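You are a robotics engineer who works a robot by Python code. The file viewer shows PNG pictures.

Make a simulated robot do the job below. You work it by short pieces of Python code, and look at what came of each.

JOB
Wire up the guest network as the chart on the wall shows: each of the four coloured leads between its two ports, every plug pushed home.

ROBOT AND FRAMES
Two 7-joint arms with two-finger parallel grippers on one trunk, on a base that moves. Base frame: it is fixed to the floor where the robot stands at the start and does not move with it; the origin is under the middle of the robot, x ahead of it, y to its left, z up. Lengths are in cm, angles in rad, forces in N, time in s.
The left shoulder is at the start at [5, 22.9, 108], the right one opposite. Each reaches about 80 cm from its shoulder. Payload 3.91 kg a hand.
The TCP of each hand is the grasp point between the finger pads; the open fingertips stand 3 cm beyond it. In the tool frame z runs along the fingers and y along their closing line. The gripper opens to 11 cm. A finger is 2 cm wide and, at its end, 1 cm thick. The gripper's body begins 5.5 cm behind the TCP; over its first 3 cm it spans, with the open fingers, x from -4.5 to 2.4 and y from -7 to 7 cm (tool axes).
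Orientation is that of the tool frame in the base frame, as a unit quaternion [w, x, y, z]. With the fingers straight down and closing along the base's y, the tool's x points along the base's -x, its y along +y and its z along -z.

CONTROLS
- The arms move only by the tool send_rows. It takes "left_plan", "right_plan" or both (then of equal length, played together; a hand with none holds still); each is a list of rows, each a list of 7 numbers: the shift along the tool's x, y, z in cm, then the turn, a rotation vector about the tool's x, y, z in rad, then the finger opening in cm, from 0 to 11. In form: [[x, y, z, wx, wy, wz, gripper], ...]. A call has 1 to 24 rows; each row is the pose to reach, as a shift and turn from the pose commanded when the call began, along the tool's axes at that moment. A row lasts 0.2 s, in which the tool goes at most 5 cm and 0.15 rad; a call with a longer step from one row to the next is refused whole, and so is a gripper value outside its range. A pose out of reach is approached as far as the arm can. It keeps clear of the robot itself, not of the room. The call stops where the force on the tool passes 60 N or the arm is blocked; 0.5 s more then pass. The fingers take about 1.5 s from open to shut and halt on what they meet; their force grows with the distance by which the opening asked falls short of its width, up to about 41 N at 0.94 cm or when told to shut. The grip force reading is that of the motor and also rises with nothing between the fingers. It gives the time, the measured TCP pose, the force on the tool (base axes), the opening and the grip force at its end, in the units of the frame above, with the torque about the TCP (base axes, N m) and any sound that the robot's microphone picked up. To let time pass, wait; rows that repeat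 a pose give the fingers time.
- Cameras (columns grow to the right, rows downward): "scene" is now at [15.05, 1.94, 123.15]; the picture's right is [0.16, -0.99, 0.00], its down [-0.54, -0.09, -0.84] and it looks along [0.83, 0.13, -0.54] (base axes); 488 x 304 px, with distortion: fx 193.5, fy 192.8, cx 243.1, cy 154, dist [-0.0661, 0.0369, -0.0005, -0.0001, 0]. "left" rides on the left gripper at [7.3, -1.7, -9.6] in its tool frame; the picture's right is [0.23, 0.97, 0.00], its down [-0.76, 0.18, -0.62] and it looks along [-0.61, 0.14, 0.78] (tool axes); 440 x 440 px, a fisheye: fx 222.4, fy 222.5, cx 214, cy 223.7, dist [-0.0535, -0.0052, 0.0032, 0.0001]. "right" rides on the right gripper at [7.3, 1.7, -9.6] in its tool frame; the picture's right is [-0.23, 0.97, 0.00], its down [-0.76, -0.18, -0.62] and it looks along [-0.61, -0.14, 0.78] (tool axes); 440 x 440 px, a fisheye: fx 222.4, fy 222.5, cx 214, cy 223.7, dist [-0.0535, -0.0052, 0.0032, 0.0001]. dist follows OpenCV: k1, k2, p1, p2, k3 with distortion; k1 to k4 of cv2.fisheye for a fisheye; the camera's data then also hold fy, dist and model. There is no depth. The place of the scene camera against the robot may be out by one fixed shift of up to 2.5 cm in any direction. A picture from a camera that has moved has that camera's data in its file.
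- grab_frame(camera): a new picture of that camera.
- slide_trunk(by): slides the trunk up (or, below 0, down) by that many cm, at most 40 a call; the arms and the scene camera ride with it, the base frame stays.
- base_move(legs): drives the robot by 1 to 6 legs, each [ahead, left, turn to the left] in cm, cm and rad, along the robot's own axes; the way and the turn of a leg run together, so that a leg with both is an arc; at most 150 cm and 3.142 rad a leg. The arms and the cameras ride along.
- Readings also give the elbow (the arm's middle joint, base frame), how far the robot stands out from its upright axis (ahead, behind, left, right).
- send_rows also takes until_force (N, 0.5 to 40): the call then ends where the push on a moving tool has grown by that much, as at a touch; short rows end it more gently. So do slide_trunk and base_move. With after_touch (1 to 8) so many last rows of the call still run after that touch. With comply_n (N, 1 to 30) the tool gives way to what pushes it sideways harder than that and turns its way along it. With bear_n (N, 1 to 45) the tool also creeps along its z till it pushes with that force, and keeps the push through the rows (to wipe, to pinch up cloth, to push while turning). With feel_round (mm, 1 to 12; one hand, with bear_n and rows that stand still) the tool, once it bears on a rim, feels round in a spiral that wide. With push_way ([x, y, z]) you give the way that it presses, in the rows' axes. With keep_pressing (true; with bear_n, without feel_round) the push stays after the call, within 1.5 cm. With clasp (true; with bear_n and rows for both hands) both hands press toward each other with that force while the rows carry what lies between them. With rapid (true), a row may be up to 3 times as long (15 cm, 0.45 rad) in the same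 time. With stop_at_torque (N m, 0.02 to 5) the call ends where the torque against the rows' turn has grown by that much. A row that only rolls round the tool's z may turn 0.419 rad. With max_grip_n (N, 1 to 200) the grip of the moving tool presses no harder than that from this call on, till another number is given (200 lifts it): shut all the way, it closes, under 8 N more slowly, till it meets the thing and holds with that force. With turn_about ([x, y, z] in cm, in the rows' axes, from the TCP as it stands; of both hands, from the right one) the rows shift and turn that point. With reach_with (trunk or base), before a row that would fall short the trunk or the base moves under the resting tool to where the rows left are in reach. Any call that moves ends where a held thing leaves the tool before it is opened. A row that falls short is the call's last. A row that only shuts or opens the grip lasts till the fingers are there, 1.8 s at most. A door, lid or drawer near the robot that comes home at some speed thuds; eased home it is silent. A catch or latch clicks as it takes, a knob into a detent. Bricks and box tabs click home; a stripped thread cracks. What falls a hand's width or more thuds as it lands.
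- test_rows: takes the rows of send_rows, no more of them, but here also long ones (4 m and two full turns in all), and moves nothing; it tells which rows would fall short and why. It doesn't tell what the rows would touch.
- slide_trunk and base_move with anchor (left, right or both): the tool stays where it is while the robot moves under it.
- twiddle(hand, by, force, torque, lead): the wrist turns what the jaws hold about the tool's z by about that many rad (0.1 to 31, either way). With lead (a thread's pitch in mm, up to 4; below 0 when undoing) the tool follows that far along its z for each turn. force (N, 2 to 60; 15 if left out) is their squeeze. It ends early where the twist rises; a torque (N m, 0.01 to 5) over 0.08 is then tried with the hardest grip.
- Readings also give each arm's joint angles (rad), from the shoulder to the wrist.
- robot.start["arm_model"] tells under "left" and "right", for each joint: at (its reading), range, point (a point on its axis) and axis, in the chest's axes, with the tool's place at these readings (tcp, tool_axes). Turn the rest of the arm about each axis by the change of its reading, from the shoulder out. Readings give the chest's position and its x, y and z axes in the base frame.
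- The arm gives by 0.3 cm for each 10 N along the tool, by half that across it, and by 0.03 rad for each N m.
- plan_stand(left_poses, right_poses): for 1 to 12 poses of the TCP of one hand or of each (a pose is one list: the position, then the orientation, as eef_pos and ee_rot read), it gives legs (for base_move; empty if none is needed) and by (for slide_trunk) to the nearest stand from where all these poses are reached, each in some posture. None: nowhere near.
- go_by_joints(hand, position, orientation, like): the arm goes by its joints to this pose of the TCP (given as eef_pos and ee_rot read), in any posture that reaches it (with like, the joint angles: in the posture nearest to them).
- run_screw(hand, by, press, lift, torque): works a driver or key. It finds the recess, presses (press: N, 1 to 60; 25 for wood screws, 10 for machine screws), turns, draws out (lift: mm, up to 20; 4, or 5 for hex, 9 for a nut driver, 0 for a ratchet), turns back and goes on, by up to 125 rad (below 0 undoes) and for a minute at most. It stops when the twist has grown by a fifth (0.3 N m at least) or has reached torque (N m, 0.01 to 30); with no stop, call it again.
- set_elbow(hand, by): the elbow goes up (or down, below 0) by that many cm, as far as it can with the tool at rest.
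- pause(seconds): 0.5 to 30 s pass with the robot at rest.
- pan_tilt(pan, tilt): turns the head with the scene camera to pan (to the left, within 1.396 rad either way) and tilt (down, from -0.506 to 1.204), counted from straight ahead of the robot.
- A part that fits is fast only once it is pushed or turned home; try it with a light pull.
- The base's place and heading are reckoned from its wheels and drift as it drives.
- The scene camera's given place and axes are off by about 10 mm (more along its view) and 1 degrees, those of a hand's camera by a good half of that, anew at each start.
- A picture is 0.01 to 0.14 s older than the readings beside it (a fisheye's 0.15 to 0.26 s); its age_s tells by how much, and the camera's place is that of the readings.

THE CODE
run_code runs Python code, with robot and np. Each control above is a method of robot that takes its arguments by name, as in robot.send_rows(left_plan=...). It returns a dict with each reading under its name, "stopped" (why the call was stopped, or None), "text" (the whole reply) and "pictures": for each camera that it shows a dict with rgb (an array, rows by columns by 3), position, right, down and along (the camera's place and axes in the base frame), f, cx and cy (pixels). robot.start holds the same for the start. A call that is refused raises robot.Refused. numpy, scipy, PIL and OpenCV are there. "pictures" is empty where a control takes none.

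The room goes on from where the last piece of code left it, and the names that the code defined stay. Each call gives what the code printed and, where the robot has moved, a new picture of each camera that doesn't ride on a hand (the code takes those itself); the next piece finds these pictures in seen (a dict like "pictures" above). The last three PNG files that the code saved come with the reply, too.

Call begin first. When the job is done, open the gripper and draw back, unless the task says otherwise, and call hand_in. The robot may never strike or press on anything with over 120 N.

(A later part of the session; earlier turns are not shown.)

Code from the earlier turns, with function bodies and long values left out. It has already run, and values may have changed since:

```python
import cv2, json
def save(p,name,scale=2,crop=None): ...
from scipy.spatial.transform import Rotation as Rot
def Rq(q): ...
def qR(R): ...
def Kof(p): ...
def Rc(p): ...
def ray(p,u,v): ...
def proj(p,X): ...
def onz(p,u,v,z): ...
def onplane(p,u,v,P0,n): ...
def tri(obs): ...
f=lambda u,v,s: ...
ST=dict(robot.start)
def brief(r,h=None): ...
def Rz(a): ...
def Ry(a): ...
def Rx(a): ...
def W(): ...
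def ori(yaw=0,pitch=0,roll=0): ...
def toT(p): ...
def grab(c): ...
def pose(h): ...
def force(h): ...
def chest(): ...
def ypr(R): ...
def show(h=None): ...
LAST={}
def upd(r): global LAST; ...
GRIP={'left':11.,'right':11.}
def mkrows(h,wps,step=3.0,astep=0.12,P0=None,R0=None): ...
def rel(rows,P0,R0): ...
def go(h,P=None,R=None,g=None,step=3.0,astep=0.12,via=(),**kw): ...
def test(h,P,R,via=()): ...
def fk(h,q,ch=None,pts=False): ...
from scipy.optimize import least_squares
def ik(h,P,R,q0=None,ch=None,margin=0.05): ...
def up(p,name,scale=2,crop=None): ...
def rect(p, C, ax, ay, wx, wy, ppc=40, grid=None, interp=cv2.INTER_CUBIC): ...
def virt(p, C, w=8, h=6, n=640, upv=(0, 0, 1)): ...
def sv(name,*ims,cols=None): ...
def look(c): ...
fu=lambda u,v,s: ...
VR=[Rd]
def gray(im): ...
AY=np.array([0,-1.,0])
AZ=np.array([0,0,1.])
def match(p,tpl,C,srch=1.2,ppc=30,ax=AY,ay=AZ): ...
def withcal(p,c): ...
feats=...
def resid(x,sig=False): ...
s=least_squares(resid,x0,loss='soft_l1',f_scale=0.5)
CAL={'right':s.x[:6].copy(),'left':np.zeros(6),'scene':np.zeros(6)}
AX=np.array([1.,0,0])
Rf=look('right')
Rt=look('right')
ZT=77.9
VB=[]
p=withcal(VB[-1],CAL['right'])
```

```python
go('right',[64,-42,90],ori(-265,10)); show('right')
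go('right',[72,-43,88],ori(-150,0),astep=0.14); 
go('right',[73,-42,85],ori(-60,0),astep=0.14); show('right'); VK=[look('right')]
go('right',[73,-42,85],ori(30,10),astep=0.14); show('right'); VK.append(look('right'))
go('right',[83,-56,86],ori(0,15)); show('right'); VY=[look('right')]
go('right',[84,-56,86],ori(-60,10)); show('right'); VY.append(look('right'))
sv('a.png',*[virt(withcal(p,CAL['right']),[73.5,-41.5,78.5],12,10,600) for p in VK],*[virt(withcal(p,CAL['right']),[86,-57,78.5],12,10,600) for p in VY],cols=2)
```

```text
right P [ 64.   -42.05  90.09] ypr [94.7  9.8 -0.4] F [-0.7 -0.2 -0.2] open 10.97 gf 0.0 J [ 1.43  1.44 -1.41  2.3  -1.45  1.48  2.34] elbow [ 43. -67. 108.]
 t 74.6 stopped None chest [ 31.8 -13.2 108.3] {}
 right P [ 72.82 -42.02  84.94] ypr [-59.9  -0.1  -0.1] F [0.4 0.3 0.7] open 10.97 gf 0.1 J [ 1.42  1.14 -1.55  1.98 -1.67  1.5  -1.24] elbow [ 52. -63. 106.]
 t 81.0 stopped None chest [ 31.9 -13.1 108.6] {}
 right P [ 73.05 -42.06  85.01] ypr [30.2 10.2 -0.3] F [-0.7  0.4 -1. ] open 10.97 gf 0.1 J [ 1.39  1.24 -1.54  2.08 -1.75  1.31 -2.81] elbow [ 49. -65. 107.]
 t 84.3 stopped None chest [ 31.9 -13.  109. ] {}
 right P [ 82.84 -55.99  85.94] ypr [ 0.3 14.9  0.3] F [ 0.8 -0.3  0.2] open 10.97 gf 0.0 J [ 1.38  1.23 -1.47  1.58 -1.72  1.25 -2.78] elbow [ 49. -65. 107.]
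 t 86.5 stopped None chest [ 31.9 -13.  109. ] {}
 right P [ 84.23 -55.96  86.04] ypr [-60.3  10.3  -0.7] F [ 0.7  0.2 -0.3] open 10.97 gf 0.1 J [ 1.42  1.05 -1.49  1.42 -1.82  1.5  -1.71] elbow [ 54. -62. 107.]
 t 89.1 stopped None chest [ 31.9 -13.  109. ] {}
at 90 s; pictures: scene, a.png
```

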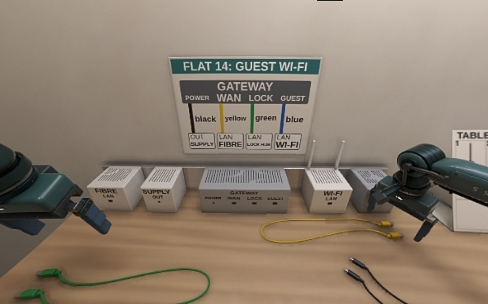

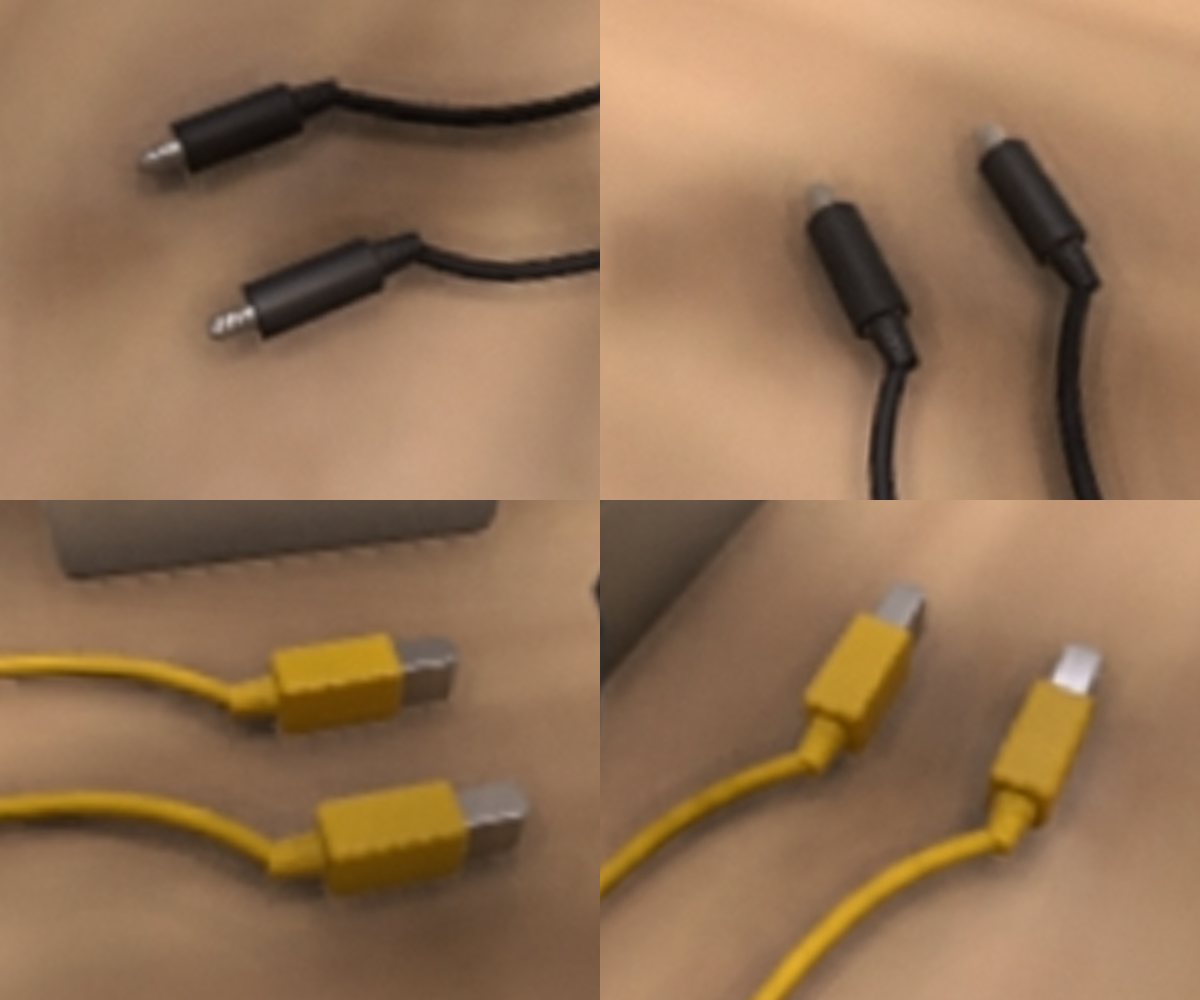

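```python
import time
go('right',[72,-48,96],ori(0,15)); show('right')
VL=[]
for P,o in [([82,-5,88],(0,35,0)),([83,-12,86],(0,35,0)),([82,-12,86],(30,35,0)),([82,-12,86],(-25,35,0)),([81,-12,89],(0,52,0)),([81,-12,90],(0,45,30)),([81,-12,90],(0,45,-30)),([75,-12,88],(0,40,0)),([84,-15,84.5],(0,27,0)),([82,14,86],(0,35,0)),([82,22,86],(0,35,0)),([81,28,86],(10,35,0))]:
    go('left',P,ori(*o)); 
    if ST['stopped']: break
    VL.append(look('left')); show('left')
sv('a.png',*[rect(p,[93,-15 if i<9 else 22,82.5],AY,AZ,30,10,22,grid=5) for i,p in enumerate(VL)],cols=2)
```

```text
 right P [ 71.91 -48.02  95.93] ypr [-0.1 15.3  0.4] F [-0.7  0.8  0.2] open 10.97 gf 0.1 J [ 1.53  1.42 -1.34  2.14 -1.64  1.53 -2.42] elbow [ 44. -66. 109.]
 t 91.8 stopped None chest [ 31.9 -13.  109. ] {}
 left P [81.91 -5.06 88.1 ] ypr [ 0.2 34.9 -0.1] F [ 1.  -0.5  0.3] open 11.01 gf 0.0 J [ 1.58  0.53 -1.76  1.94 -2.25  1.34 -1.59] elbow [ 65.  24. 109.]
 t 94.7 stopped None chest [ 32.  -13.1 109.2] {}
 left P [ 82.93 -12.19  86.13] ypr [-0.3 35.3  0.1] F [ 0.2 -0.6 -0.3] open 11.01 gf 0.0 J [ 1.52  0.3  -1.76  1.76 -2.28  1.35 -1.54] elbow [ 67.  17. 108.]
 t 96.3 stopped None chest [ 32.  -13.1 109.2] {}
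 left P [ 82.01 -11.88  85.89] ypr [30.2 34.9  0. ] F [-0.4 -0.1 -0.3] open 11.01 gf 0.1 J [ 1.48  0.13 -1.72  1.59 -2.21  1.67 -1.13] elbow [ 67.  12. 106.]
 t 98.2 stopped None chest [ 32.  -13.1 109.2] {}
 left P [ 82.1  -12.01  86.03] ypr [-25.   35.1   0.2] F [0.2 0.5 0.5] open 11.01 gf 0.0 J [ 1.56  0.44 -1.8   1.84 -2.23  1.05 -1.95] elbow [ 66.  21. 109.]
 t 100.9 stopped None chest [ 32.  -13.1 109.2] {}
 left P [ 80.95 -11.83  88.93] ypr [ 0.  51.8 -0.2] F [ 0.   0.  -0.2] open 11.01 gf 0.0 J [ 1.51  0.31 -1.8   1.96 -2.62  1.52 -1.35] elbow [ 67.  17. 107.]
 t 102.7 stopped None chest [ 32.  -13.1 109.2] {}
 left P [ 81.01 -12.07  90.11] ypr [-22.3  42.7  20.8] F [-0.2 -0.2 -0.3] open 11.01 gf 0.1 J [ 1.67  0.29 -1.86  1.92 -2.37  1.41 -1.86] elbow [ 67.  17. 112.]
 t 104.7 stopped None chest [ 32.  -13.1 109.2] {}
 left P [ 81.13 -12.04  89.92] ypr [ 22.4  43.  -20.7] F [-0.2  0.4 -0.2] open 11.01 gf 0.1 J [ 1.44  0.33 -1.62  1.92 -2.5   1.57 -1.  ] elbow [ 67.  18. 105.]
 t 107.4 stopped None chest [ 31.9 -13.1 108.8] {}
 left P [ 75.02 -11.83  88.03] ypr [-0.1 40.1 -0. ] F [-0.  -0.3  0.5] open 11.01 gf 0.0 J [ 1.52  0.32 -1.75  2.08 -2.39  1.59 -1.32] elbow [ 67.  17. 107.]
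 t 109.2 stopped None chest [ 31.9 -13.1 108.8] {}
 left P [ 83.99 -15.07  84.59] ypr [ 0.2 26.6 -0.2] F [-0.1 -0.4  0.1] open 11.01 gf 0.1 J [ 1.47  0.19 -1.68  1.54 -2.13  1.36 -1.69] elbow [ 67.  14. 106.]
 t 111.0 stopped None chest [ 31.9 -13.1 108.8] {}
 left P [82.14 14.04 86.05] ypr [-0.4 35.2  0.1] F [ 0.2  1.  -0.5] open 11.01 gf 0.1 J [ 1.51  1.11 -1.75  2.04 -2.27  1.06 -2.  ] elbow [ 52.  37. 107.]
 t 113.9 stopped None chest [ 31.9 -13.1 108.8] {}
 left P [81.92 21.91 85.92] ypr [ 0.2 35.1  0.1] F [-0.5 -1.1 -0.6] open 11.01 gf 0.1 J [ 1.5   1.29 -1.74  1.97 -2.16  0.93 -2.24] elbow [ 47.  39. 108.]
 t 115.4 stopped None chest [ 31.9 -13.1 108.8] {}
 left P [80.98 28.16 86.04] ypr [ 9.8 34.8 -0.1] F [-0.6  0.6 -0.2] open 11.01 gf 0.2 J [ 1.49  1.39 -1.72  1.93 -2.15  0.94 -2.22] elbow [ 44.  40. 108.]
 t 116.8 stopped None chest [ 31.9 -13.1 108.8] {}
at 117 s; pictures: scene, a.png
```

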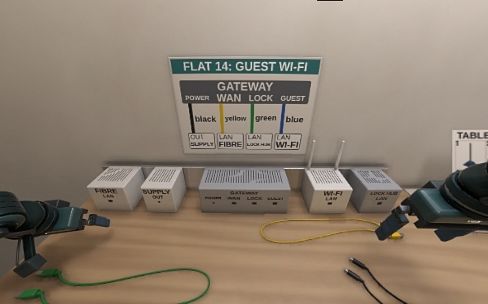

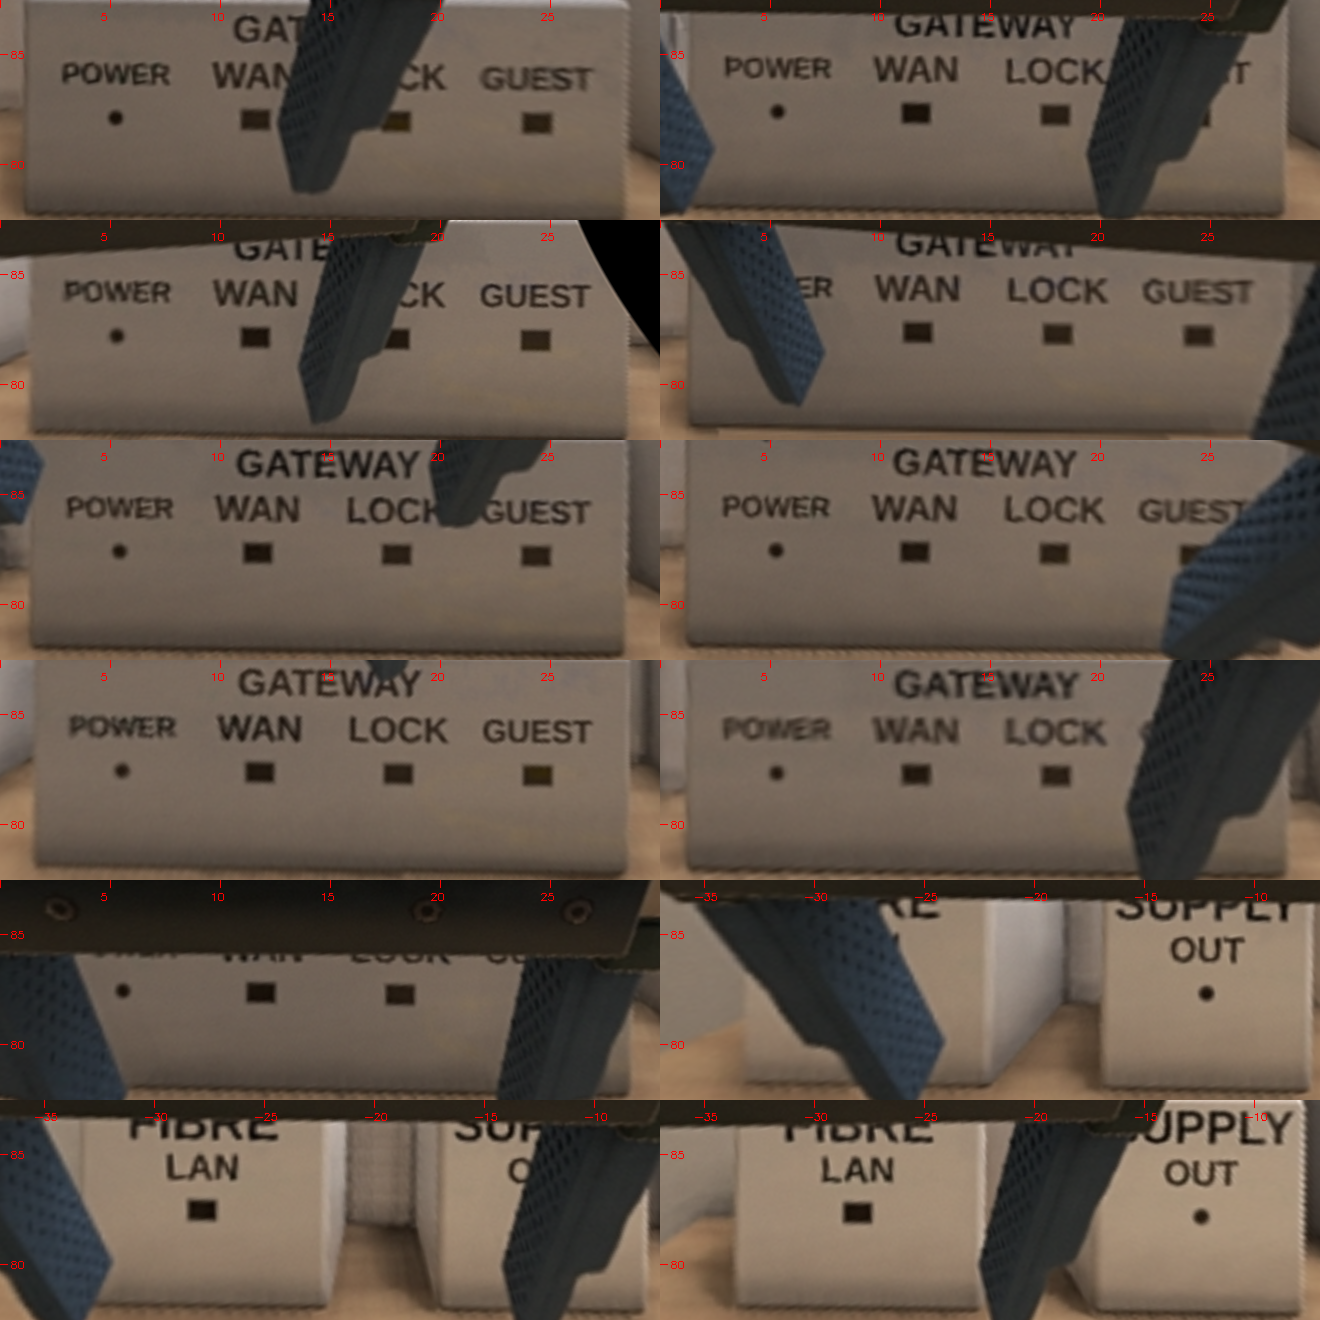

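```python
VG=[]
go('left',[72,30,90],ori(0,10))
for yaw,pt,z in [(0,0,85),(60,0,85),(120,0,85),(180,0,85),(240,0,85)]:
    go('left',[70.5,32.5,z],ori(yaw,pt),astep=0.14); show('left')
    if ST['stopped']: break
    VG.append(look('left'))
go('left',[70.5,28,88],ori(120,0),astep=0.14)
go('left',[62,15,88],ori(0,0),astep=0.14,g=2); upd(robot.pause(seconds=1)); Lf=look('left'); show('left')
sv('a.png',*[virt(p,[70.5,32.5,78.5],10,10,450) for p in VG],cv2.resize(Lf['rgb'][::-1,::-1],(450,450)),cols=3)
```

```text
left P [70.63 32.47 84.77] ypr [ 0.1 -0.3 -0.2] F [-0.4  1.   0.4] open 11.01 gf 0.0 J [ 1.5   1.46 -1.66  1.8  -1.61  1.43 -2.8 ] elbow [ 42.  41. 108.]
 t 118.9 stopped None chest [ 31.9 -13.1 108.8] {}
 left P [70.58 32.43 85.04] ypr [60.1  0.4  0.1] F [-0.3  0.4 -0.4] open 11.01 gf 0.1 J [ 1.46  1.47 -1.62  1.81 -1.63  1.42 -1.75] elbow [ 42.  41. 109.]
 t 121.3 stopped None chest [ 31.9 -13.1 109.2] {}
 left P [70.53 32.67 85.02] ypr [120.1  -0.2   0.3] F [-0.4 -0.3 -0.2] open 11.01 gf 0.2 J [ 1.4   1.47 -1.56  1.79 -1.62  1.42 -0.72] elbow [ 42.  41. 108.]
 t 123.7 stopped None chest [ 31.9 -13.1 109.2] {}
 left P [70.52 32.54 85.2 ] ypr [-179.9   -0.2    0.2] F [ 0.8  0.4 -0.2] open 11.01 gf 0.1 J [ 1.36  1.47 -1.51  1.8  -1.62  1.43  0.34] elbow [ 42.  40. 109.]
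 t 126.1 stopped None chest [ 31.9 -13.1 109.2] {}
 left P [70.45 32.48 84.82] ypr [-119.9   -0.2   -0.2] F [-0.5  0.3 -0.2] open 11.01 gf 0.1 J [ 1.31  1.46 -1.47  1.8  -1.64  1.44  1.39] elbow [ 42.  40. 108.]
 t 128.5 stopped None chest [ 31.9 -13.1 109.2] {}
 left P [62.08 15.01 88.07] ypr [ 0.5 -0.2  0. ] F [0.4 0.2 0.2] open 2.02 gf 0.0 J [ 1.3   1.36 -1.39  2.4  -1.67  1.56 -2.1 ] elbow [ 45.  40. 108.]
 t 137.3 stopped None chest [ 31.8 -13.1 109.8] {}
at 137 s; pictures: scene, a.png
```

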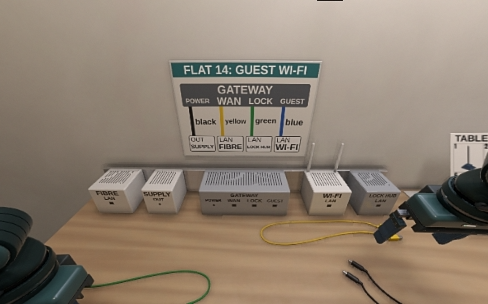

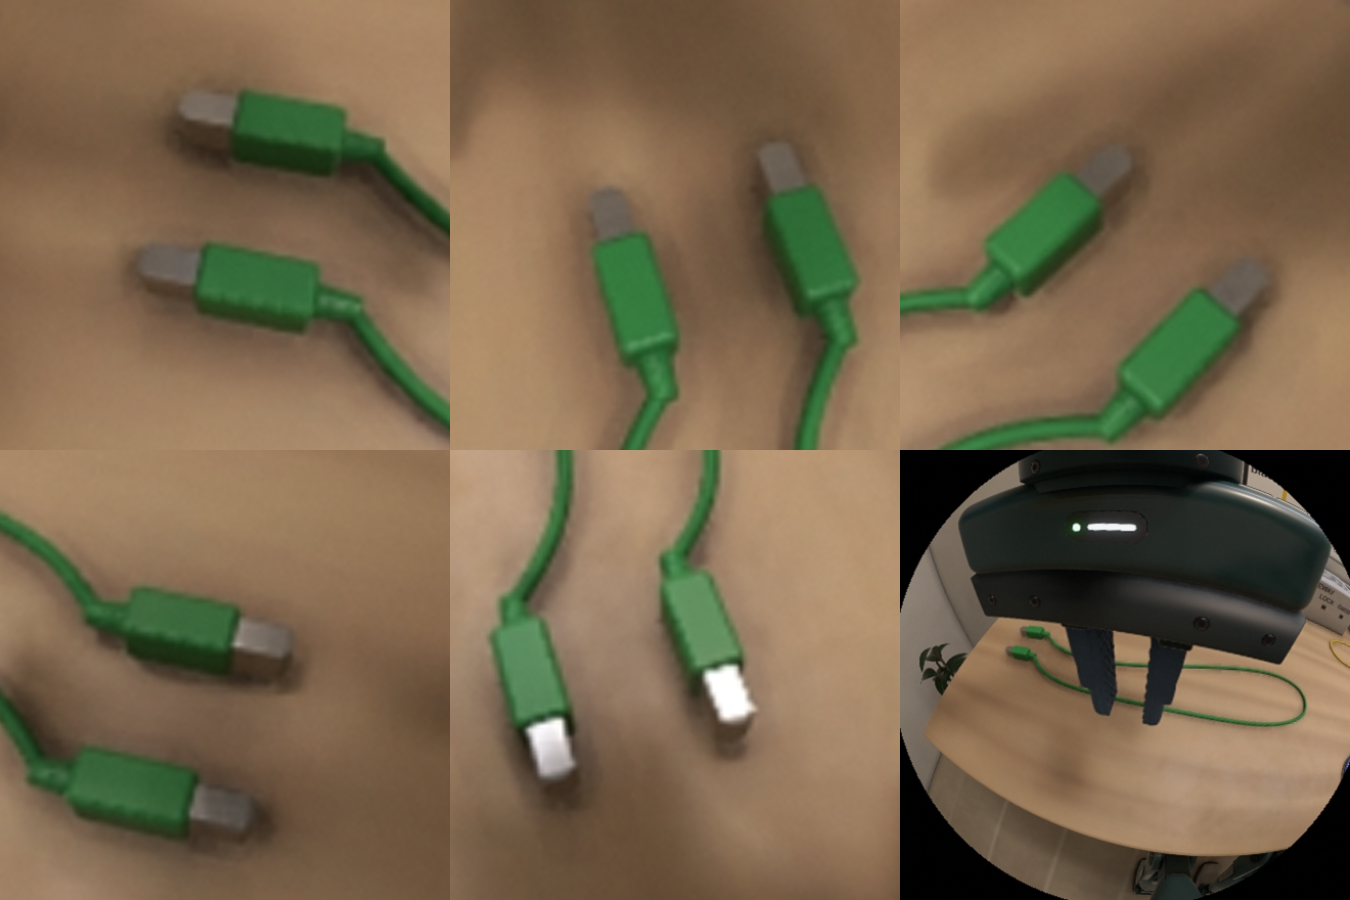

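```python
lib4=r'''
from scipy.spatial import ConvexHull
from scipy.ndimage import map_coordinates, gaussian_filter
def chroma(p,col):
    key='ch_'+col
    if key not in p:
        a=p['rgb'].astype(np.float32); R,G,B=a[...,0],a[...,1],a[...,2]
        p[key]={'blue':B-R,'green':G-0.75*R-0.25*B,'yellow':0.4*R+0.6*G-B,'black':-(R+G+B)/3}[col]
    return p[key]
SG=np.array([[a,b,c] for a in(-1,1) for b in(-1,1) for c in(-1,1)],float)
DIM=np.array([2.6,1.2,1.4]); RR=0.08
def boxpts(P,R,dim,r=RR): return P+(SG*(np.array(dim)/2-r))@R.T
def sil_meas(p,P,R,dim,col,srch=3.0,ns=6,thr=25,excl=None):
    pts=boxpts(P,R,dim); uv=proj(p,pts); hv=ConvexHull(uv).vertices; c=uv.mean(0); ch=chroma(p,col); out=[]
    rp=RR/np.linalg.norm(P-p['position'])*p['f']
    for a,b in zip(hv,np.roll(hv,-1)):
        e=uv[b]-uv[a]; L=np.linalg.norm(e)
        if L<3: continue
        n=np.array([e[1],-e[0]])/L
        if n@(uv[a]-c)<0: n=-n
        k=int(np.clip(L/4,1,ns))
        for t in (np.linspace(.15,.85,k) if k>1 else [.5]):
            m=proj(p,pts[a]*(1-t)+pts[b]*t)[0]+n*rp; s=np.arange(-srch-1.5,srch+1.51,.25)
            pr=np.mean([map_coordinates(ch,[m[1]+s*n[1]+o*e[1]/L,m[0]+s*n[0]+o*e[0]/L],order=1) for o in(-.7,0,.7)],0)
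            g=-np.gradient(gaussian_filter(pr,2))
            i=g[6:-6].argmax()+6; w=np.clip(g[max(0,i-6):i+7]-0.4*g[i],0,None); 
            if w.sum()<=0: continue
            s0=(w*s[max(0,i-6):i+7]).sum()/w.sum()
            if pr[max(0,i-8)]-pr[min(len(s)-1,i+8)]<thr: continue
            if excl is not None and excl(m+n*(s0+2)): continue
            out.append((a,b,t,m+n*s0,n))
    return out
def sil_res(p,P,R,dim,ms):
    if not ms: return np.zeros(0)
    pts=boxpts(P,R,dim); rp=RR/np.linalg.norm(P-p['position'])*p['f']
    X=np.array([pts[a]*(1-t)+pts[b]*t for a,b,t,m,n in ms]); uv=proj(p,X)
    return ((uv-np.array([m[3] for m in ms]))*np.array([m[4] for m in ms])).sum(1)+rp
def line3(q,A,B,col=(255,0,0)):
    u=proj(q,[A,B]); cv2.line(q['rgb'],tuple((u[0]*16).astype(int)),tuple((u[1]*16).astype(int)),col,1,cv2.LINE_AA,4)
def drawbox(q,P,R,dim,col=(255,0,0)):
    pts=boxpts(P,R,dim,0)
    for i in range(8):
        for j in range(i):
            if np.abs(SG[i]-SG[j]).sum()==2: line3(q,pts[i],pts[j],col)
NOSE=np.array([1.3,0.82,1.17])
def drawplug(q,P,R):
    drawbox(q,P,R,DIM); drawbox(q,P+R[:,0]*(DIM[0]+NOSE[0])/2,R,NOSE,(255,255,0)); return q
'''
open('lib4.py','w').write(lib4); exec(lib4)
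for nm,V in(('right',VR+VB+VK+VY),('left',VL+VG)):
    t=np.array([p['tcp'][1].T@(p['position']-p['tcp'][0]) for p in V]); rr=Rot.from_matrix([p['tcp'][1].T@Rc(p) for p in V]); mR=rr.mean()
    print(nm,t.mean(0),t.std(0),(mR.inv()*rr).as_rotvec().std(0))
    globals()['MNT_'+nm]=(t.mean(0),mR.as_matrix())
MNT={'left':MNT_left,'right':MNT_right}
CAL['right']=np.array([-0.055,0.445,0.504,0.002,0.004,0])
sv('a.png',*[rect(withcal(p,CAL['right']),[61,-39,ZT+1.4],AY,AX,10,10,33,grid=1) for p in VB[:6:2]+VB[6:7]],*[rect(p,[70.5,32.5,ZT+1.4],AY,AX,10,10,33,grid=1) for p in VG[:4]],cols=4)
```

```text
right [ 7.24   1.693 -9.567] [0.092 0.077 0.086] [0.001 0.001 0.001]
left [ 7.239 -1.604 -9.469] [0.087 0.107 0.06 ] [0.002 0.001 0.001]
at 137 s; pictures: a.png
```

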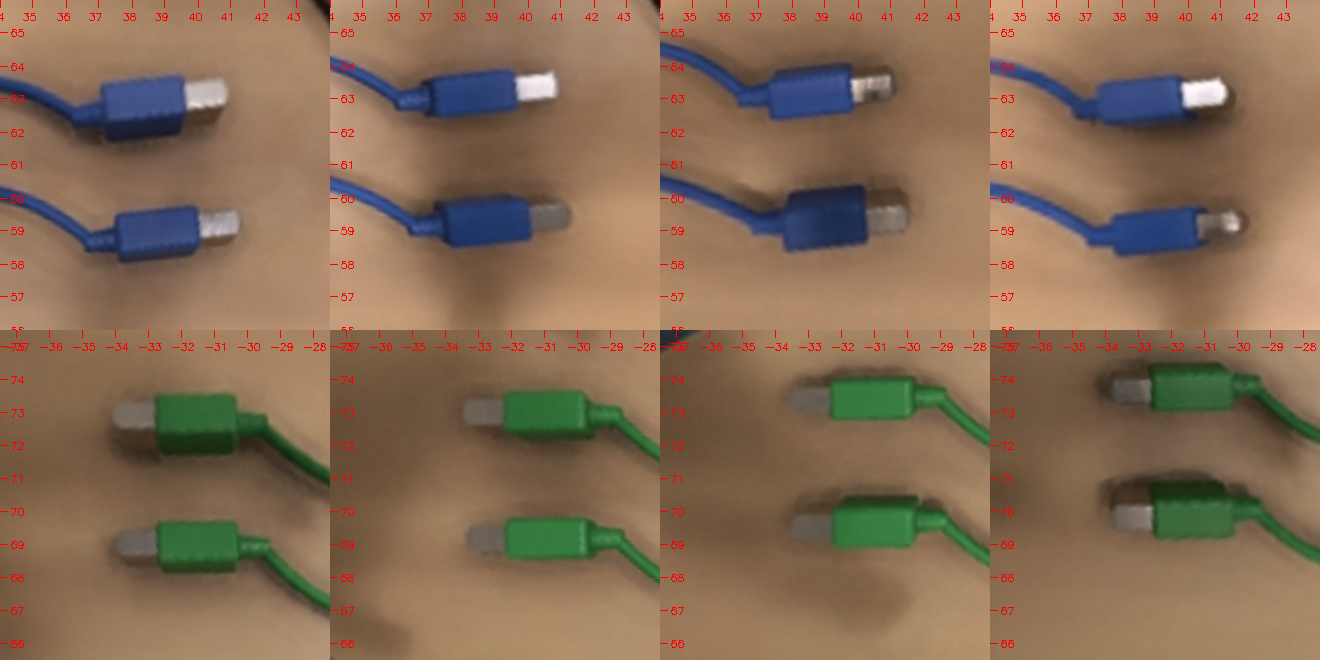

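```python
lib5=r'''
def coarse(p,P,R,col,rng=0.9):
    q=virt(p,P,6,6,120); ch=chroma(q,col); uv=proj(q,boxpts(P,R,DIM,0.03)); m=np.zeros((120,120),np.uint8)
    cv2.fillConvexPoly(m,(uv[ConvexHull(uv).vertices]*16).astype(np.int32),255,cv2.LINE_AA,4)
    k=int(rng*20); s=cv2.matchTemplate(ch,m[k:-k,k:-k].astype(np.float32),cv2.TM_CCOEFF_NORMED); j,i=np.unravel_index(s.argmax(),s.shape)
    return P+q['right']*(i-k)/20+q['down']*(j-k)/20
'''
open('lib5.py','w').write(lib5); exec(lib5)
DIM=np.array([2.5,1.2,1.45])
PL={'b1':('blue',[59.3,-38.9,-83],VB),'b2':('blue',[63.1,-38.6,-83],VB),'g1':('green',[69.4,31.2,90],VG),'g2':('green',[73.3,31.3,90],VG)}
views=VR+VB+VL+VG; vid={id(p):i for i,p in enumerate(views)}
# gateway features
ref=withcal(VR[5],CAL['right']); F0=s.x[6:].reshape(-1,3) if False else np.array([[93.02,-5.477,82.67],[92.99,-11.875,82.684],[92.97,-18.327,82.703],[92.91,-24.686,82.758],[93.06,-5.458,84.588],[93.0,-11.878,84.663],[93.01,-18.338,84.666],[92.94,-24.718,84.692]])
OB=[]
for ki,(k,(y,z,w,h)) in enumerate(feats.items()):
    C=F0[ki]; tpl=gray(rect(ref,C,AY,AZ,w,h,30))
    for p in VR+VL[:9]:
        pc=withcal(p,CAL[p['cam']]); X,sc=match(pc,tpl,C,0.9)
        if sc>0.9: OB.append((vid[id(p)],ki,proj(pc,X)[0]))
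print(len(OB))
MS=[]
for pi,(k,(col,(x,y,yw),V)) in enumerate(PL.items()):
    for p in V:
        pc=withcal(p,CAL[p['cam']]); R=Rz(np.radians(yw)); P=coarse(pc,np.array([x,y,ZT+.72]),R,col)
        MS.append((vid[id(p)],pi,sil_meas(pc,P,R,DIM,col,2.5)))
print([len(m[2]) for m in MS])
nv=len(views)
def unpack(x):
    return {'right':x[:6],'left':x[6:12]},x[12:36].reshape(-1,3),x[36:52].reshape(-1,4),x[52:55],x[55:].reshape(-1,6)
def resid(x):
    cal,pts,pl,dim,dv=unpack(x); vs=[withcal(p,cal[p['cam']]+dv[i]) for i,p in enumerate(views)]
    r=[(proj(vs[i],pts[k])[0]-uv)/0.25 for i,k,uv in OB]
    r+=[sil_res(vs[i],pl[k][:3],Rz(pl[k][3]),dim,ms)/0.5 for i,k,ms in MS]
    r+=[dv[:,:3].ravel()/0.05,dv[:,3:].ravel()/0.0015,x[[0,1,2,6,7,8]]/0.5,x[[3,4,5,9,10,11]]/0.01,(pl[:,2]-dim[2]/2-ZT)/0.15,(pts[:4,2]-pts[:4,2].mean())/0.05]
    return np.concatenate(r)
x0=np.r_[CAL['right'],CAL['left'],F0.ravel(),np.array([[v[1][0],v[1][1],ZT+.72,np.radians(v[1][2])] for v in PL.values()]).ravel(),DIM,np.zeros(6*nv)]
t0=time.time(); s=least_squares(resid,x0,loss='soft_l1',max_nfev=15); print(time.time()-t0)
cal,pts,pl,dim,dv=unpack(s.x); print(cal,pts,pl,dim,dv.std(0),sep='\n'); print(s.fun[:2*len(OB)].std()*.25,np.median(np.abs(s.fun[2*len(OB):2*len(OB)+sum(len(m[2]) for m in MS)]))*.5)
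```

```text
101
[18, 18, 18, 17, 17, 19, 19, 19, 17, 18, 17, 18, 19, 19, 19, 19, 18, 18, 18, 12, 19, 16, 18, 18, 18, 19]
50.59969758987427
{'right': array([-0.059,  0.439,  0.526,  0.003,  0.004,  0.001]), 'left': array([ 0.002,  0.009, -0.033, -0.015, -0.004, -0.005])}
[[ 93.025  -5.495  82.668]
 [ 92.991 -11.883  82.683]
 [ 92.971 -18.318  82.705]
 [ 92.916 -24.674  82.756]
 [ 93.062  -5.471  84.581]
 [ 93.    -11.889  84.656]
 [ 93.01  -18.331  84.665]
 [ 92.942 -24.712  84.689]]
[[ 59.2   -38.923  78.637  -1.471]
 [ 63.18  -38.562  78.626  -1.467]
 [ 69.39   31.211  78.616   1.573]
 [ 73.311  31.293  78.621   1.574]]
[2.479 1.187 1.438]
[0.002 0.002 0.002 0.005 0.005 0.001]
0.4402900703130647 0.3115709867773313
at 137 s; pictures: none, as the robot has not moved
```

```python
def GN(fn,x0,it=5,eps=1e-4,nrob=None):
    x=np.array(x0,float)
    for _ in range(it):
        r=fn(x); w=(1+(r/1.5)**2)**-.5
        if nrob is not None: w[nrob:]=1
        J=np.array([(fn(x+eps*np.eye(len(x))[i])-r)/eps for i in range(len(x))]).T
        H=(J*w[:,None]).T@(J*w[:,None])+1e-6*np.eye(len(x)); x=x-np.linalg.solve(H,(J*w[:,None]).T@(r*w))
    return x,fn(x),np.sqrt(np.diag(np.linalg.inv(H)))
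nm=2*len(OB)+sum(len(m[2]) for m in MS)
x,r,sd=GN(resid,s.x,6,nrob=nm)
cal,pts,pl,dim,dv=unpack(x); print(cal,sd[:12],pts,pl,dim,dv.std(0),sep='\n'); print(r[:2*len(OB)].std()*.25,np.median(np.abs(r[2*len(OB):nm]))*.5)
print(np.c_[dv[:,:3],dv[:,3:]*100].round(2))
```

```text
{'right': array([-0.19 ,  0.412,  0.549, -0.   ,  0.007, -0.001]), 'left': array([-0.167,  0.32 , -0.464, -0.002,  0.002, -0.007])}
[0.044 0.055 0.063 0.002 0.003 0.002 0.057 0.064 0.074 0.002 0.003 0.002]
[[ 93.051  -5.561  82.603]
 [ 93.043 -11.976  82.629]
 [ 93.009 -18.436  82.681]
 [ 92.973 -24.793  82.744]
 [ 93.076  -5.543  84.533]
 [ 93.067 -11.98   84.615]
 [ 93.03  -18.437  84.655]
 [ 92.981 -24.823  84.691]]
[[ 59.114 -38.875  78.748  -1.464]
 [ 63.077 -38.445  78.736  -1.462]
 [ 69.379  31.223  78.671   1.589]
 [ 73.402  31.311  78.675   1.589]]
[2.481 1.222 1.368]
[0.035 0.051 0.027 0.001 0.001 0.   ]
0.07365059791674514 0.17095656502263767
[[ 0.01  0.04  0.01 -0.06  0.03 -0.05]
 [-0.   -0.04  0.02  0.06  0.    0.01]
 [ 0.02 -0.07 -0.02  0.1   0.02 -0.01]
 [ 0.01  0.02  0.04 -0.04 -0.01 -0.01]
 [-0.04  0.03 -0.05 -0.03 -0.05 -0.03]
 [ 0.    0.01  0.   -0.02  0.04 -0.03]
 [-0.02 -0.06 -0.07  0.13 -0.05  0.01]
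 [-0.02 -0.02  0.02  0.07 -0.04  0.06]
 [ 0.    0.    0.   -0.    0.    0.  ]
 [ 0.01 -0.   -0.01 -0.   -0.01  0.03]
 [ 0.03  0.06 -0.02 -0.1   0.04  0.03]
 [-0.02  0.    0.01 -0.01 -0.01 -0.02]
 [ 0.02  0.04  0.   -0.06  0.04  0.01]
 [-0.02 -0.02  0.02  0.01 -0.02 -0.03]
 [ 0.01  0.01 -0.02 -0.01  0.01  0.01]
 [ 0.07  0.07  0.02 -0.12  0.1   0.04]
 [-0.01  0.    0.05 -0.02  0.01  0.01]
 [-0.06 -0.08 -0.02  0.11 -0.08 -0.05]
 [-0.03  0.11  0.01 -0.25 -0.05 -0.07]
 [-0.03 -0.03  0.01  0.07 -0.06  0.01]
 [-0.01  0.05 -0.03 -0.07 -0.02 -0.06]
 [-0.01 -0.03  0.04  0.07  0.02  0.01]
 [ 0.03  0.04  0.01 -0.09  0.05  0.03]
 [ 0.01  0.04  0.05 -0.11  0.01  0.06]
 [ 0.04  0.01 -0.04  0.    0.05  0.06]
 [-0.03 -0.01  0.01  0.01 -0.08  0.02]
 [ 0.08 -0.05  0.01  0.1   0.15 -0.06]
 [ 0.    0.    0.   -0.    0.   -0.  ]
 [ 0.   -0.   -0.   -0.    0.   -0.  ]
 [-0.   -0.    0.    0.   -0.    0.  ]
 [-0.1  -0.02 -0.    0.01 -0.16 -0.03]
 [ 0.03  0.05  0.03 -0.1   0.05 -0.01]
 [ 0.04 -0.04 -0.05  0.08  0.03  0.04]
 [ 0.04  0.05 -0.03 -0.05  0.07  0.02]
 [-0.05 -0.17 -0.01  0.29 -0.05 -0.03]]
at 137 s; pictures: none, as the robot has not moved
```

```python
CAL['right']=cal['right'].copy(); CAL['left']=cal['left'].copy(); DIM=np.array([2.5,1.2,1.4])
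lib6=r'''
def camT(h):
    t,R=MNT[h]; c=CAL[h]; return t+R@c[:3],R@Rot.from_rotvec(c[3:]).as_matrix()
def fuse(p):
    # tool pose as the mean of the reading and of what the camera's data imply; calibrated camera on it
    h=p['cam']; P1,R1=p['tcp']; Pc,Rcam=p['raw'] if 'raw' in p else (p['position'],Rc(p)); t,Rm=MNT[h]
    R2=Rcam@Rm.T; R=R1@Rot.from_rotvec(.5*Rot.from_matrix(R1.T@R2).as_rotvec()).as_matrix(); P=.5*(P1+Pc-R@t)
    q=dict(p); q['raw']=(Pc,Rcam); q['tool']=(P,R); tt,RR_=camT(h); q['position']=P+R@tt; q['right'],q['down'],q['along']=(R@RR_).T
    return q
def intool(p):
    q=dict(p); tt,RR_=camT(p['cam']); q['position']=tt; q['right'],q['down'],q['along']=RR_.T; return q
def look(c,wait=True):
    if wait: upd(robot.pause(seconds=0.5))
    p=grab(c); return fuse(p) if c!='scene' else p
def drawf(q,op):
    for s in(-1,1): drawbox(q,np.array([0,s*(op/2+.5),2.]),np.eye(3),[2,1,2],(0,255,0))
    return q
UPT=(0,0,-1)
'''
open('lib6.py','w').write(lib6); exec(lib6)
print(camT('right')[0],camT('left')[0])
ims=[drawf(virt(intool(p),[0,yy,1.8],7,6,460,UPT),p['open']) for p,yy in((Rf,0),(Lf,0),(VR[0],5.5),(VR[0],-5.5),(VL[0],5.5),(VL[0],-5.5))]
sv('a.png',*ims,cols=3)
b=pl[0]; sv('b.png',*[drawplug(virt(withcal(p,CAL['right']+dv[vid[id(p)]]),pl[k][:3],6,5,460),pl[k][:3],Rz(pl[k][3])) for p,k in((VB[0],1),(VB[2],0),(VB[4],0),(VB[7],0),(VB[7],1),(VB[3],0))],cols=3)
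sv('c.png',*[rect(withcal(views[i],CAL[views[i]['cam']]+dv[i]),[93.04,yy,82.6],AY,AZ,3,3,150,grid=.5) for i in (5,vid[id(VL[8])]) for yy in(-5.5,-12,-18.5)],cols=3)
```

```text
[ 6.636  1.357 -9.394] [  7.239  -1.776 -10.031]
at 137 s; pictures: a.png, b.png, c.png
```

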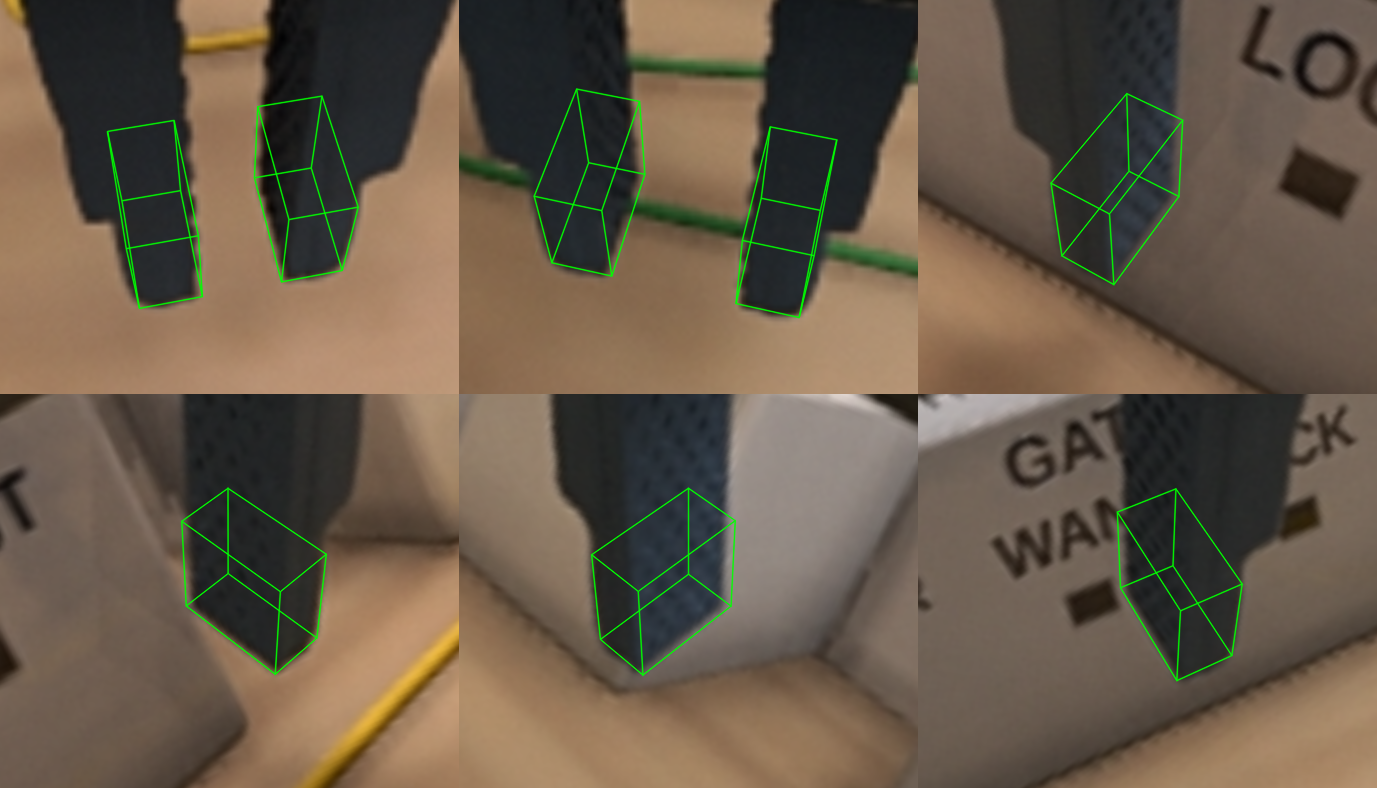

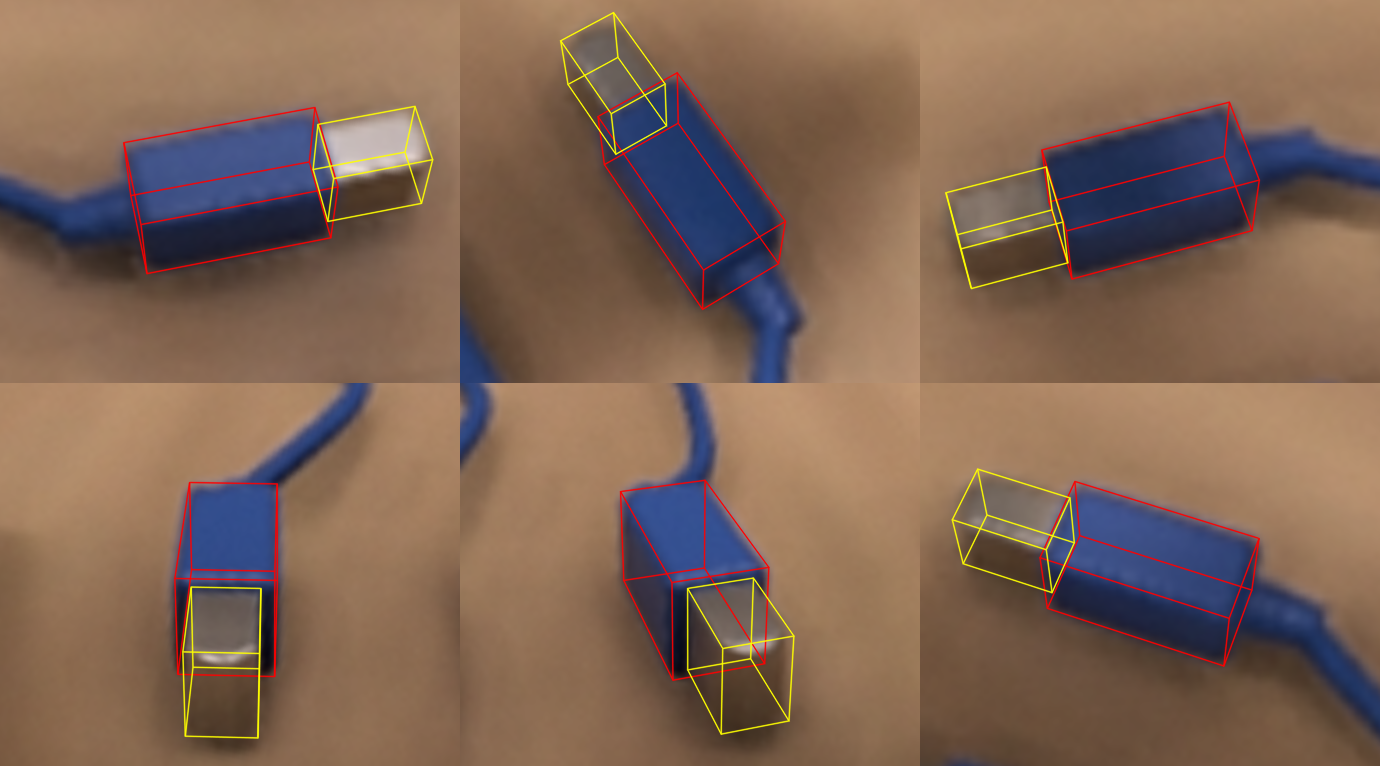

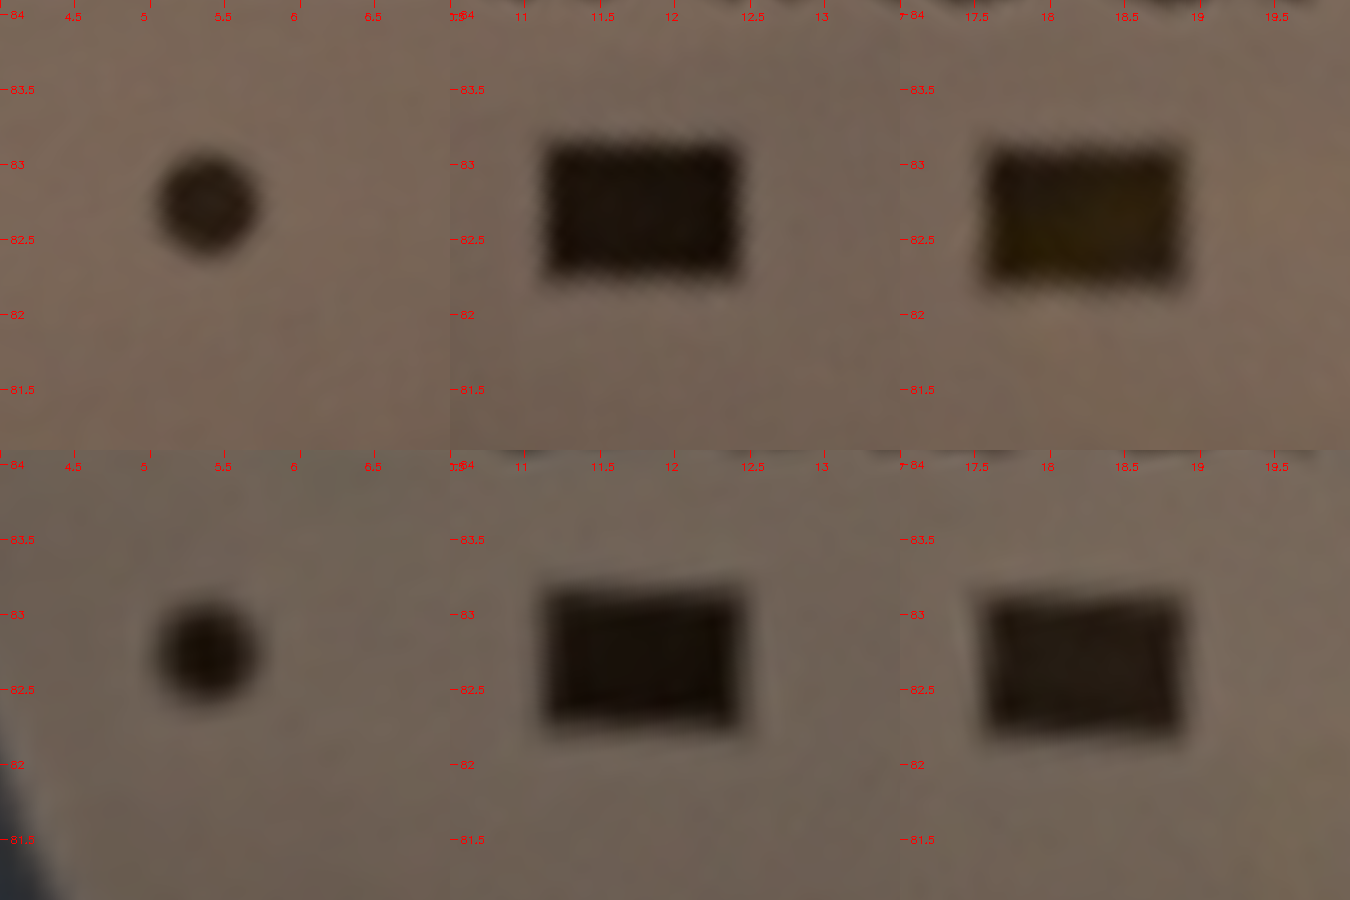

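```python
lib7=r'''
ZT=78.0
def plugR(yaw,flat): return Rz(np.radians(yaw))@(Rx(np.pi/2) if flat else np.eye(3))
def dark_excl(p):
    g=gray(p['rgb']); a=p['rgb'].astype(float)
    def ex(m):
        x,y=int(round(m[0])),int(round(m[1]))
        if not(0<=x<440 and 0<=y<440): return True
        return a[y,x,0]<a[y,x,2]+4 and g[y,x]<85
    return ex
def locate(p,col,x,y,yaw,flat=False,rng=0.9):
    z=ZT+(0.6 if flat else 0.7); R=plugR(yaw,flat); P=coarse(p,np.array([x,y,z]),R,col,rng)
    d=P-p['position']; P=p['position']+d*(z-p['position'][2])/d[2]; v=np.array([P[0],P[1],yaw])
    for sr in(3.5,2.5,1.5):
        ms=sil_meas(p,np.array([v[0],v[1],z]),plugR(v[2],flat),DIM,col,sr,excl=dark_excl(p))
        v,r,sd=GN(lambda v:sil_res(p,np.array([v[0],v[1],z]),plugR(v[2],flat),DIM,ms)/0.4,v,5)
    return v,(len(ms),round(float(np.median(np.abs(r))*.4),2))
def showplug(p,v,flat,w=8,n=500):
    P=np.array([v[0],v[1],ZT+(0.6 if flat else 0.7)]); return drawplug(virt(p,P,w,w*.8,n),P,plugR(v[2],flat))
def path(h,wps,g=None,P0=None,R0=None,**kw):
    if g is not None: GRIP[h]=g
    if P0 is None: P0,R0=pose(h)
    r=upd(robot.send_rows(**{h+'_plan':rel([(np.array(a,float),b,GRIP[h]) for a,b in wps],P0,R0)},**kw))
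    if r['stopped']: print('STOP',r['stopped'])
    return r
def grip(h,g,n=1,**kw):
    GRIP[h]=g; r=upd(robot.send_rows(**{h+'_plan':[[0,0,0,0,0,0,g]]*n},**kw))
    if r['stopped']: print('STOP',r['stopped'])
    return r
def extra():
    for l in LAST['text'].split('\n'):
        if not any(l.startswith(k) for k in('clock','left_','right_','trunk','robot x','stands','chest','head','left joints','right joints')): print('  >',l)
'''
open('lib7.py','w').write(lib7); exec(lib7)
go('left',[62,20,98],ori(0,10),g=4)
go('right',[62,-42,90],ori(-40,0),g=4.2)
go('right',[58.2,-39,84.5],ori(-84,0)); show('right')
p=look('right'); v1,q1=locate(p,'blue',59.1,-38.9,-84); print(v1,q1)
sv('a.png',showplug(p,v1,False,10,700))
```

```text
right P [ 58.45 -39.12  84.32] ypr [-83.8  -0.1  -0.1] F [ 0.7 -0.2 -0.4] open 4.16 gf 0.1 J [ 1.18  1.35 -1.47  2.51 -1.85  1.48 -0.5 ] elbow [ 45. -66. 107.]
 t 142.4 stopped None chest [ 31.8 -13.1 109.8] {}
[ 59.132 -38.944 -83.598] (17, 0.31)
at 143 s; pictures: scene, a.png
```

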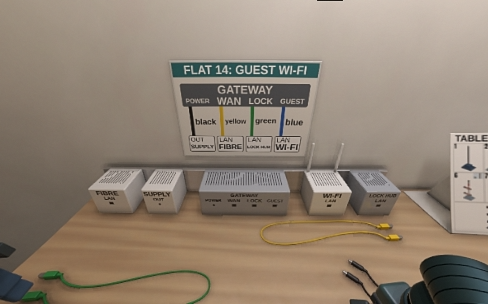

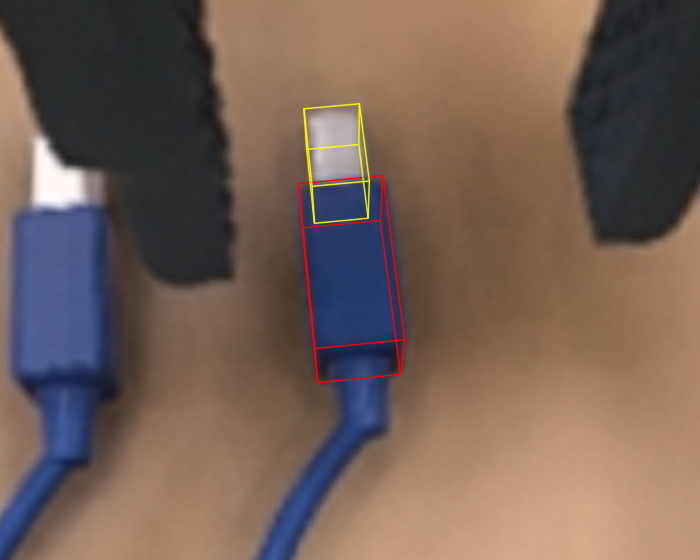

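```python
upd(robot.slide_trunk(by=6)); show()
def tip(h,v,side,hyaw=None,op=4.2,h0=1.0,end=0.5,pitch=0):
    # push direction d = side * (left of the plug's heading)
    a=np.radians(v[2]); d=side*np.array([-np.sin(a),np.cos(a),0]); B=np.array([v[0],v[1],ZT])+0.6*d
    R=ori(v[2] if hyaw is None else hyaw,0)
    T=lambda s,hh:B+d*(s+op/2)+[0,0,hh+3]
    go(h,T(-1.75,3.0),R,g=op); go(h,T(-1.75,h0),R,step=0.7)
    if ST['stopped']: return
    rad=np.hypot(1.2,h0); a0=np.arctan2(h0,-1.2)
    w=[T(-1.45,h0),T(-1.22,h0)]+[T(rad*np.cos(t),rad*np.sin(t)+0.03) for t in np.linspace(a0,np.radians(88),10)[1:]]+[T(end*.5,rad+.08),T(end,rad+.12),T(end,rad+.6),T(end-.3,rad+1.6)]
    path(h,[(x,R) for x in w],until_force=12); show(h); extra()
tip('right',v1,-1)
p=look('right'); sv('a.png',virt(p,[59.5,-39,78.6],12,10,800))
```

```text
left P [ 62.15  19.99 103.99] ypr [-0.3 10.  -0.2] F [-0.6 -1.   0. ] open 4.06 gf 0.1 J [ 1.52  1.59 -1.23  2.42 -1.47  1.65 -2.31] elbow [ 38.  41. 117.]
 right P [ 58.48 -38.94  90.24] ypr [-83.7  -0.1  -0.1] F [-0.2  0.1  0.1] open 4.16 gf 0.1 J [ 1.22  1.35 -1.52  2.51 -1.85  1.46 -0.5 ] elbow [ 45. -66. 113.]
 t 144.2 stopped None chest [ 31.9 -13.2 115.9] {}
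 right P [ 56.33 -39.37  84.15] ypr [-83.8   0.1  -0.1] F [-0.1  0.7 -0.7] open 4.16 gf 0.2 J [ 1.04  1.35 -1.62  2.49 -2.1   1.33 -0.47] elbow [ 45. -66. 111.]
 t 150.0 stopped None chest [ 31.9 -13.2 115.9] {}
at 151 s; pictures: scene, a.png
```

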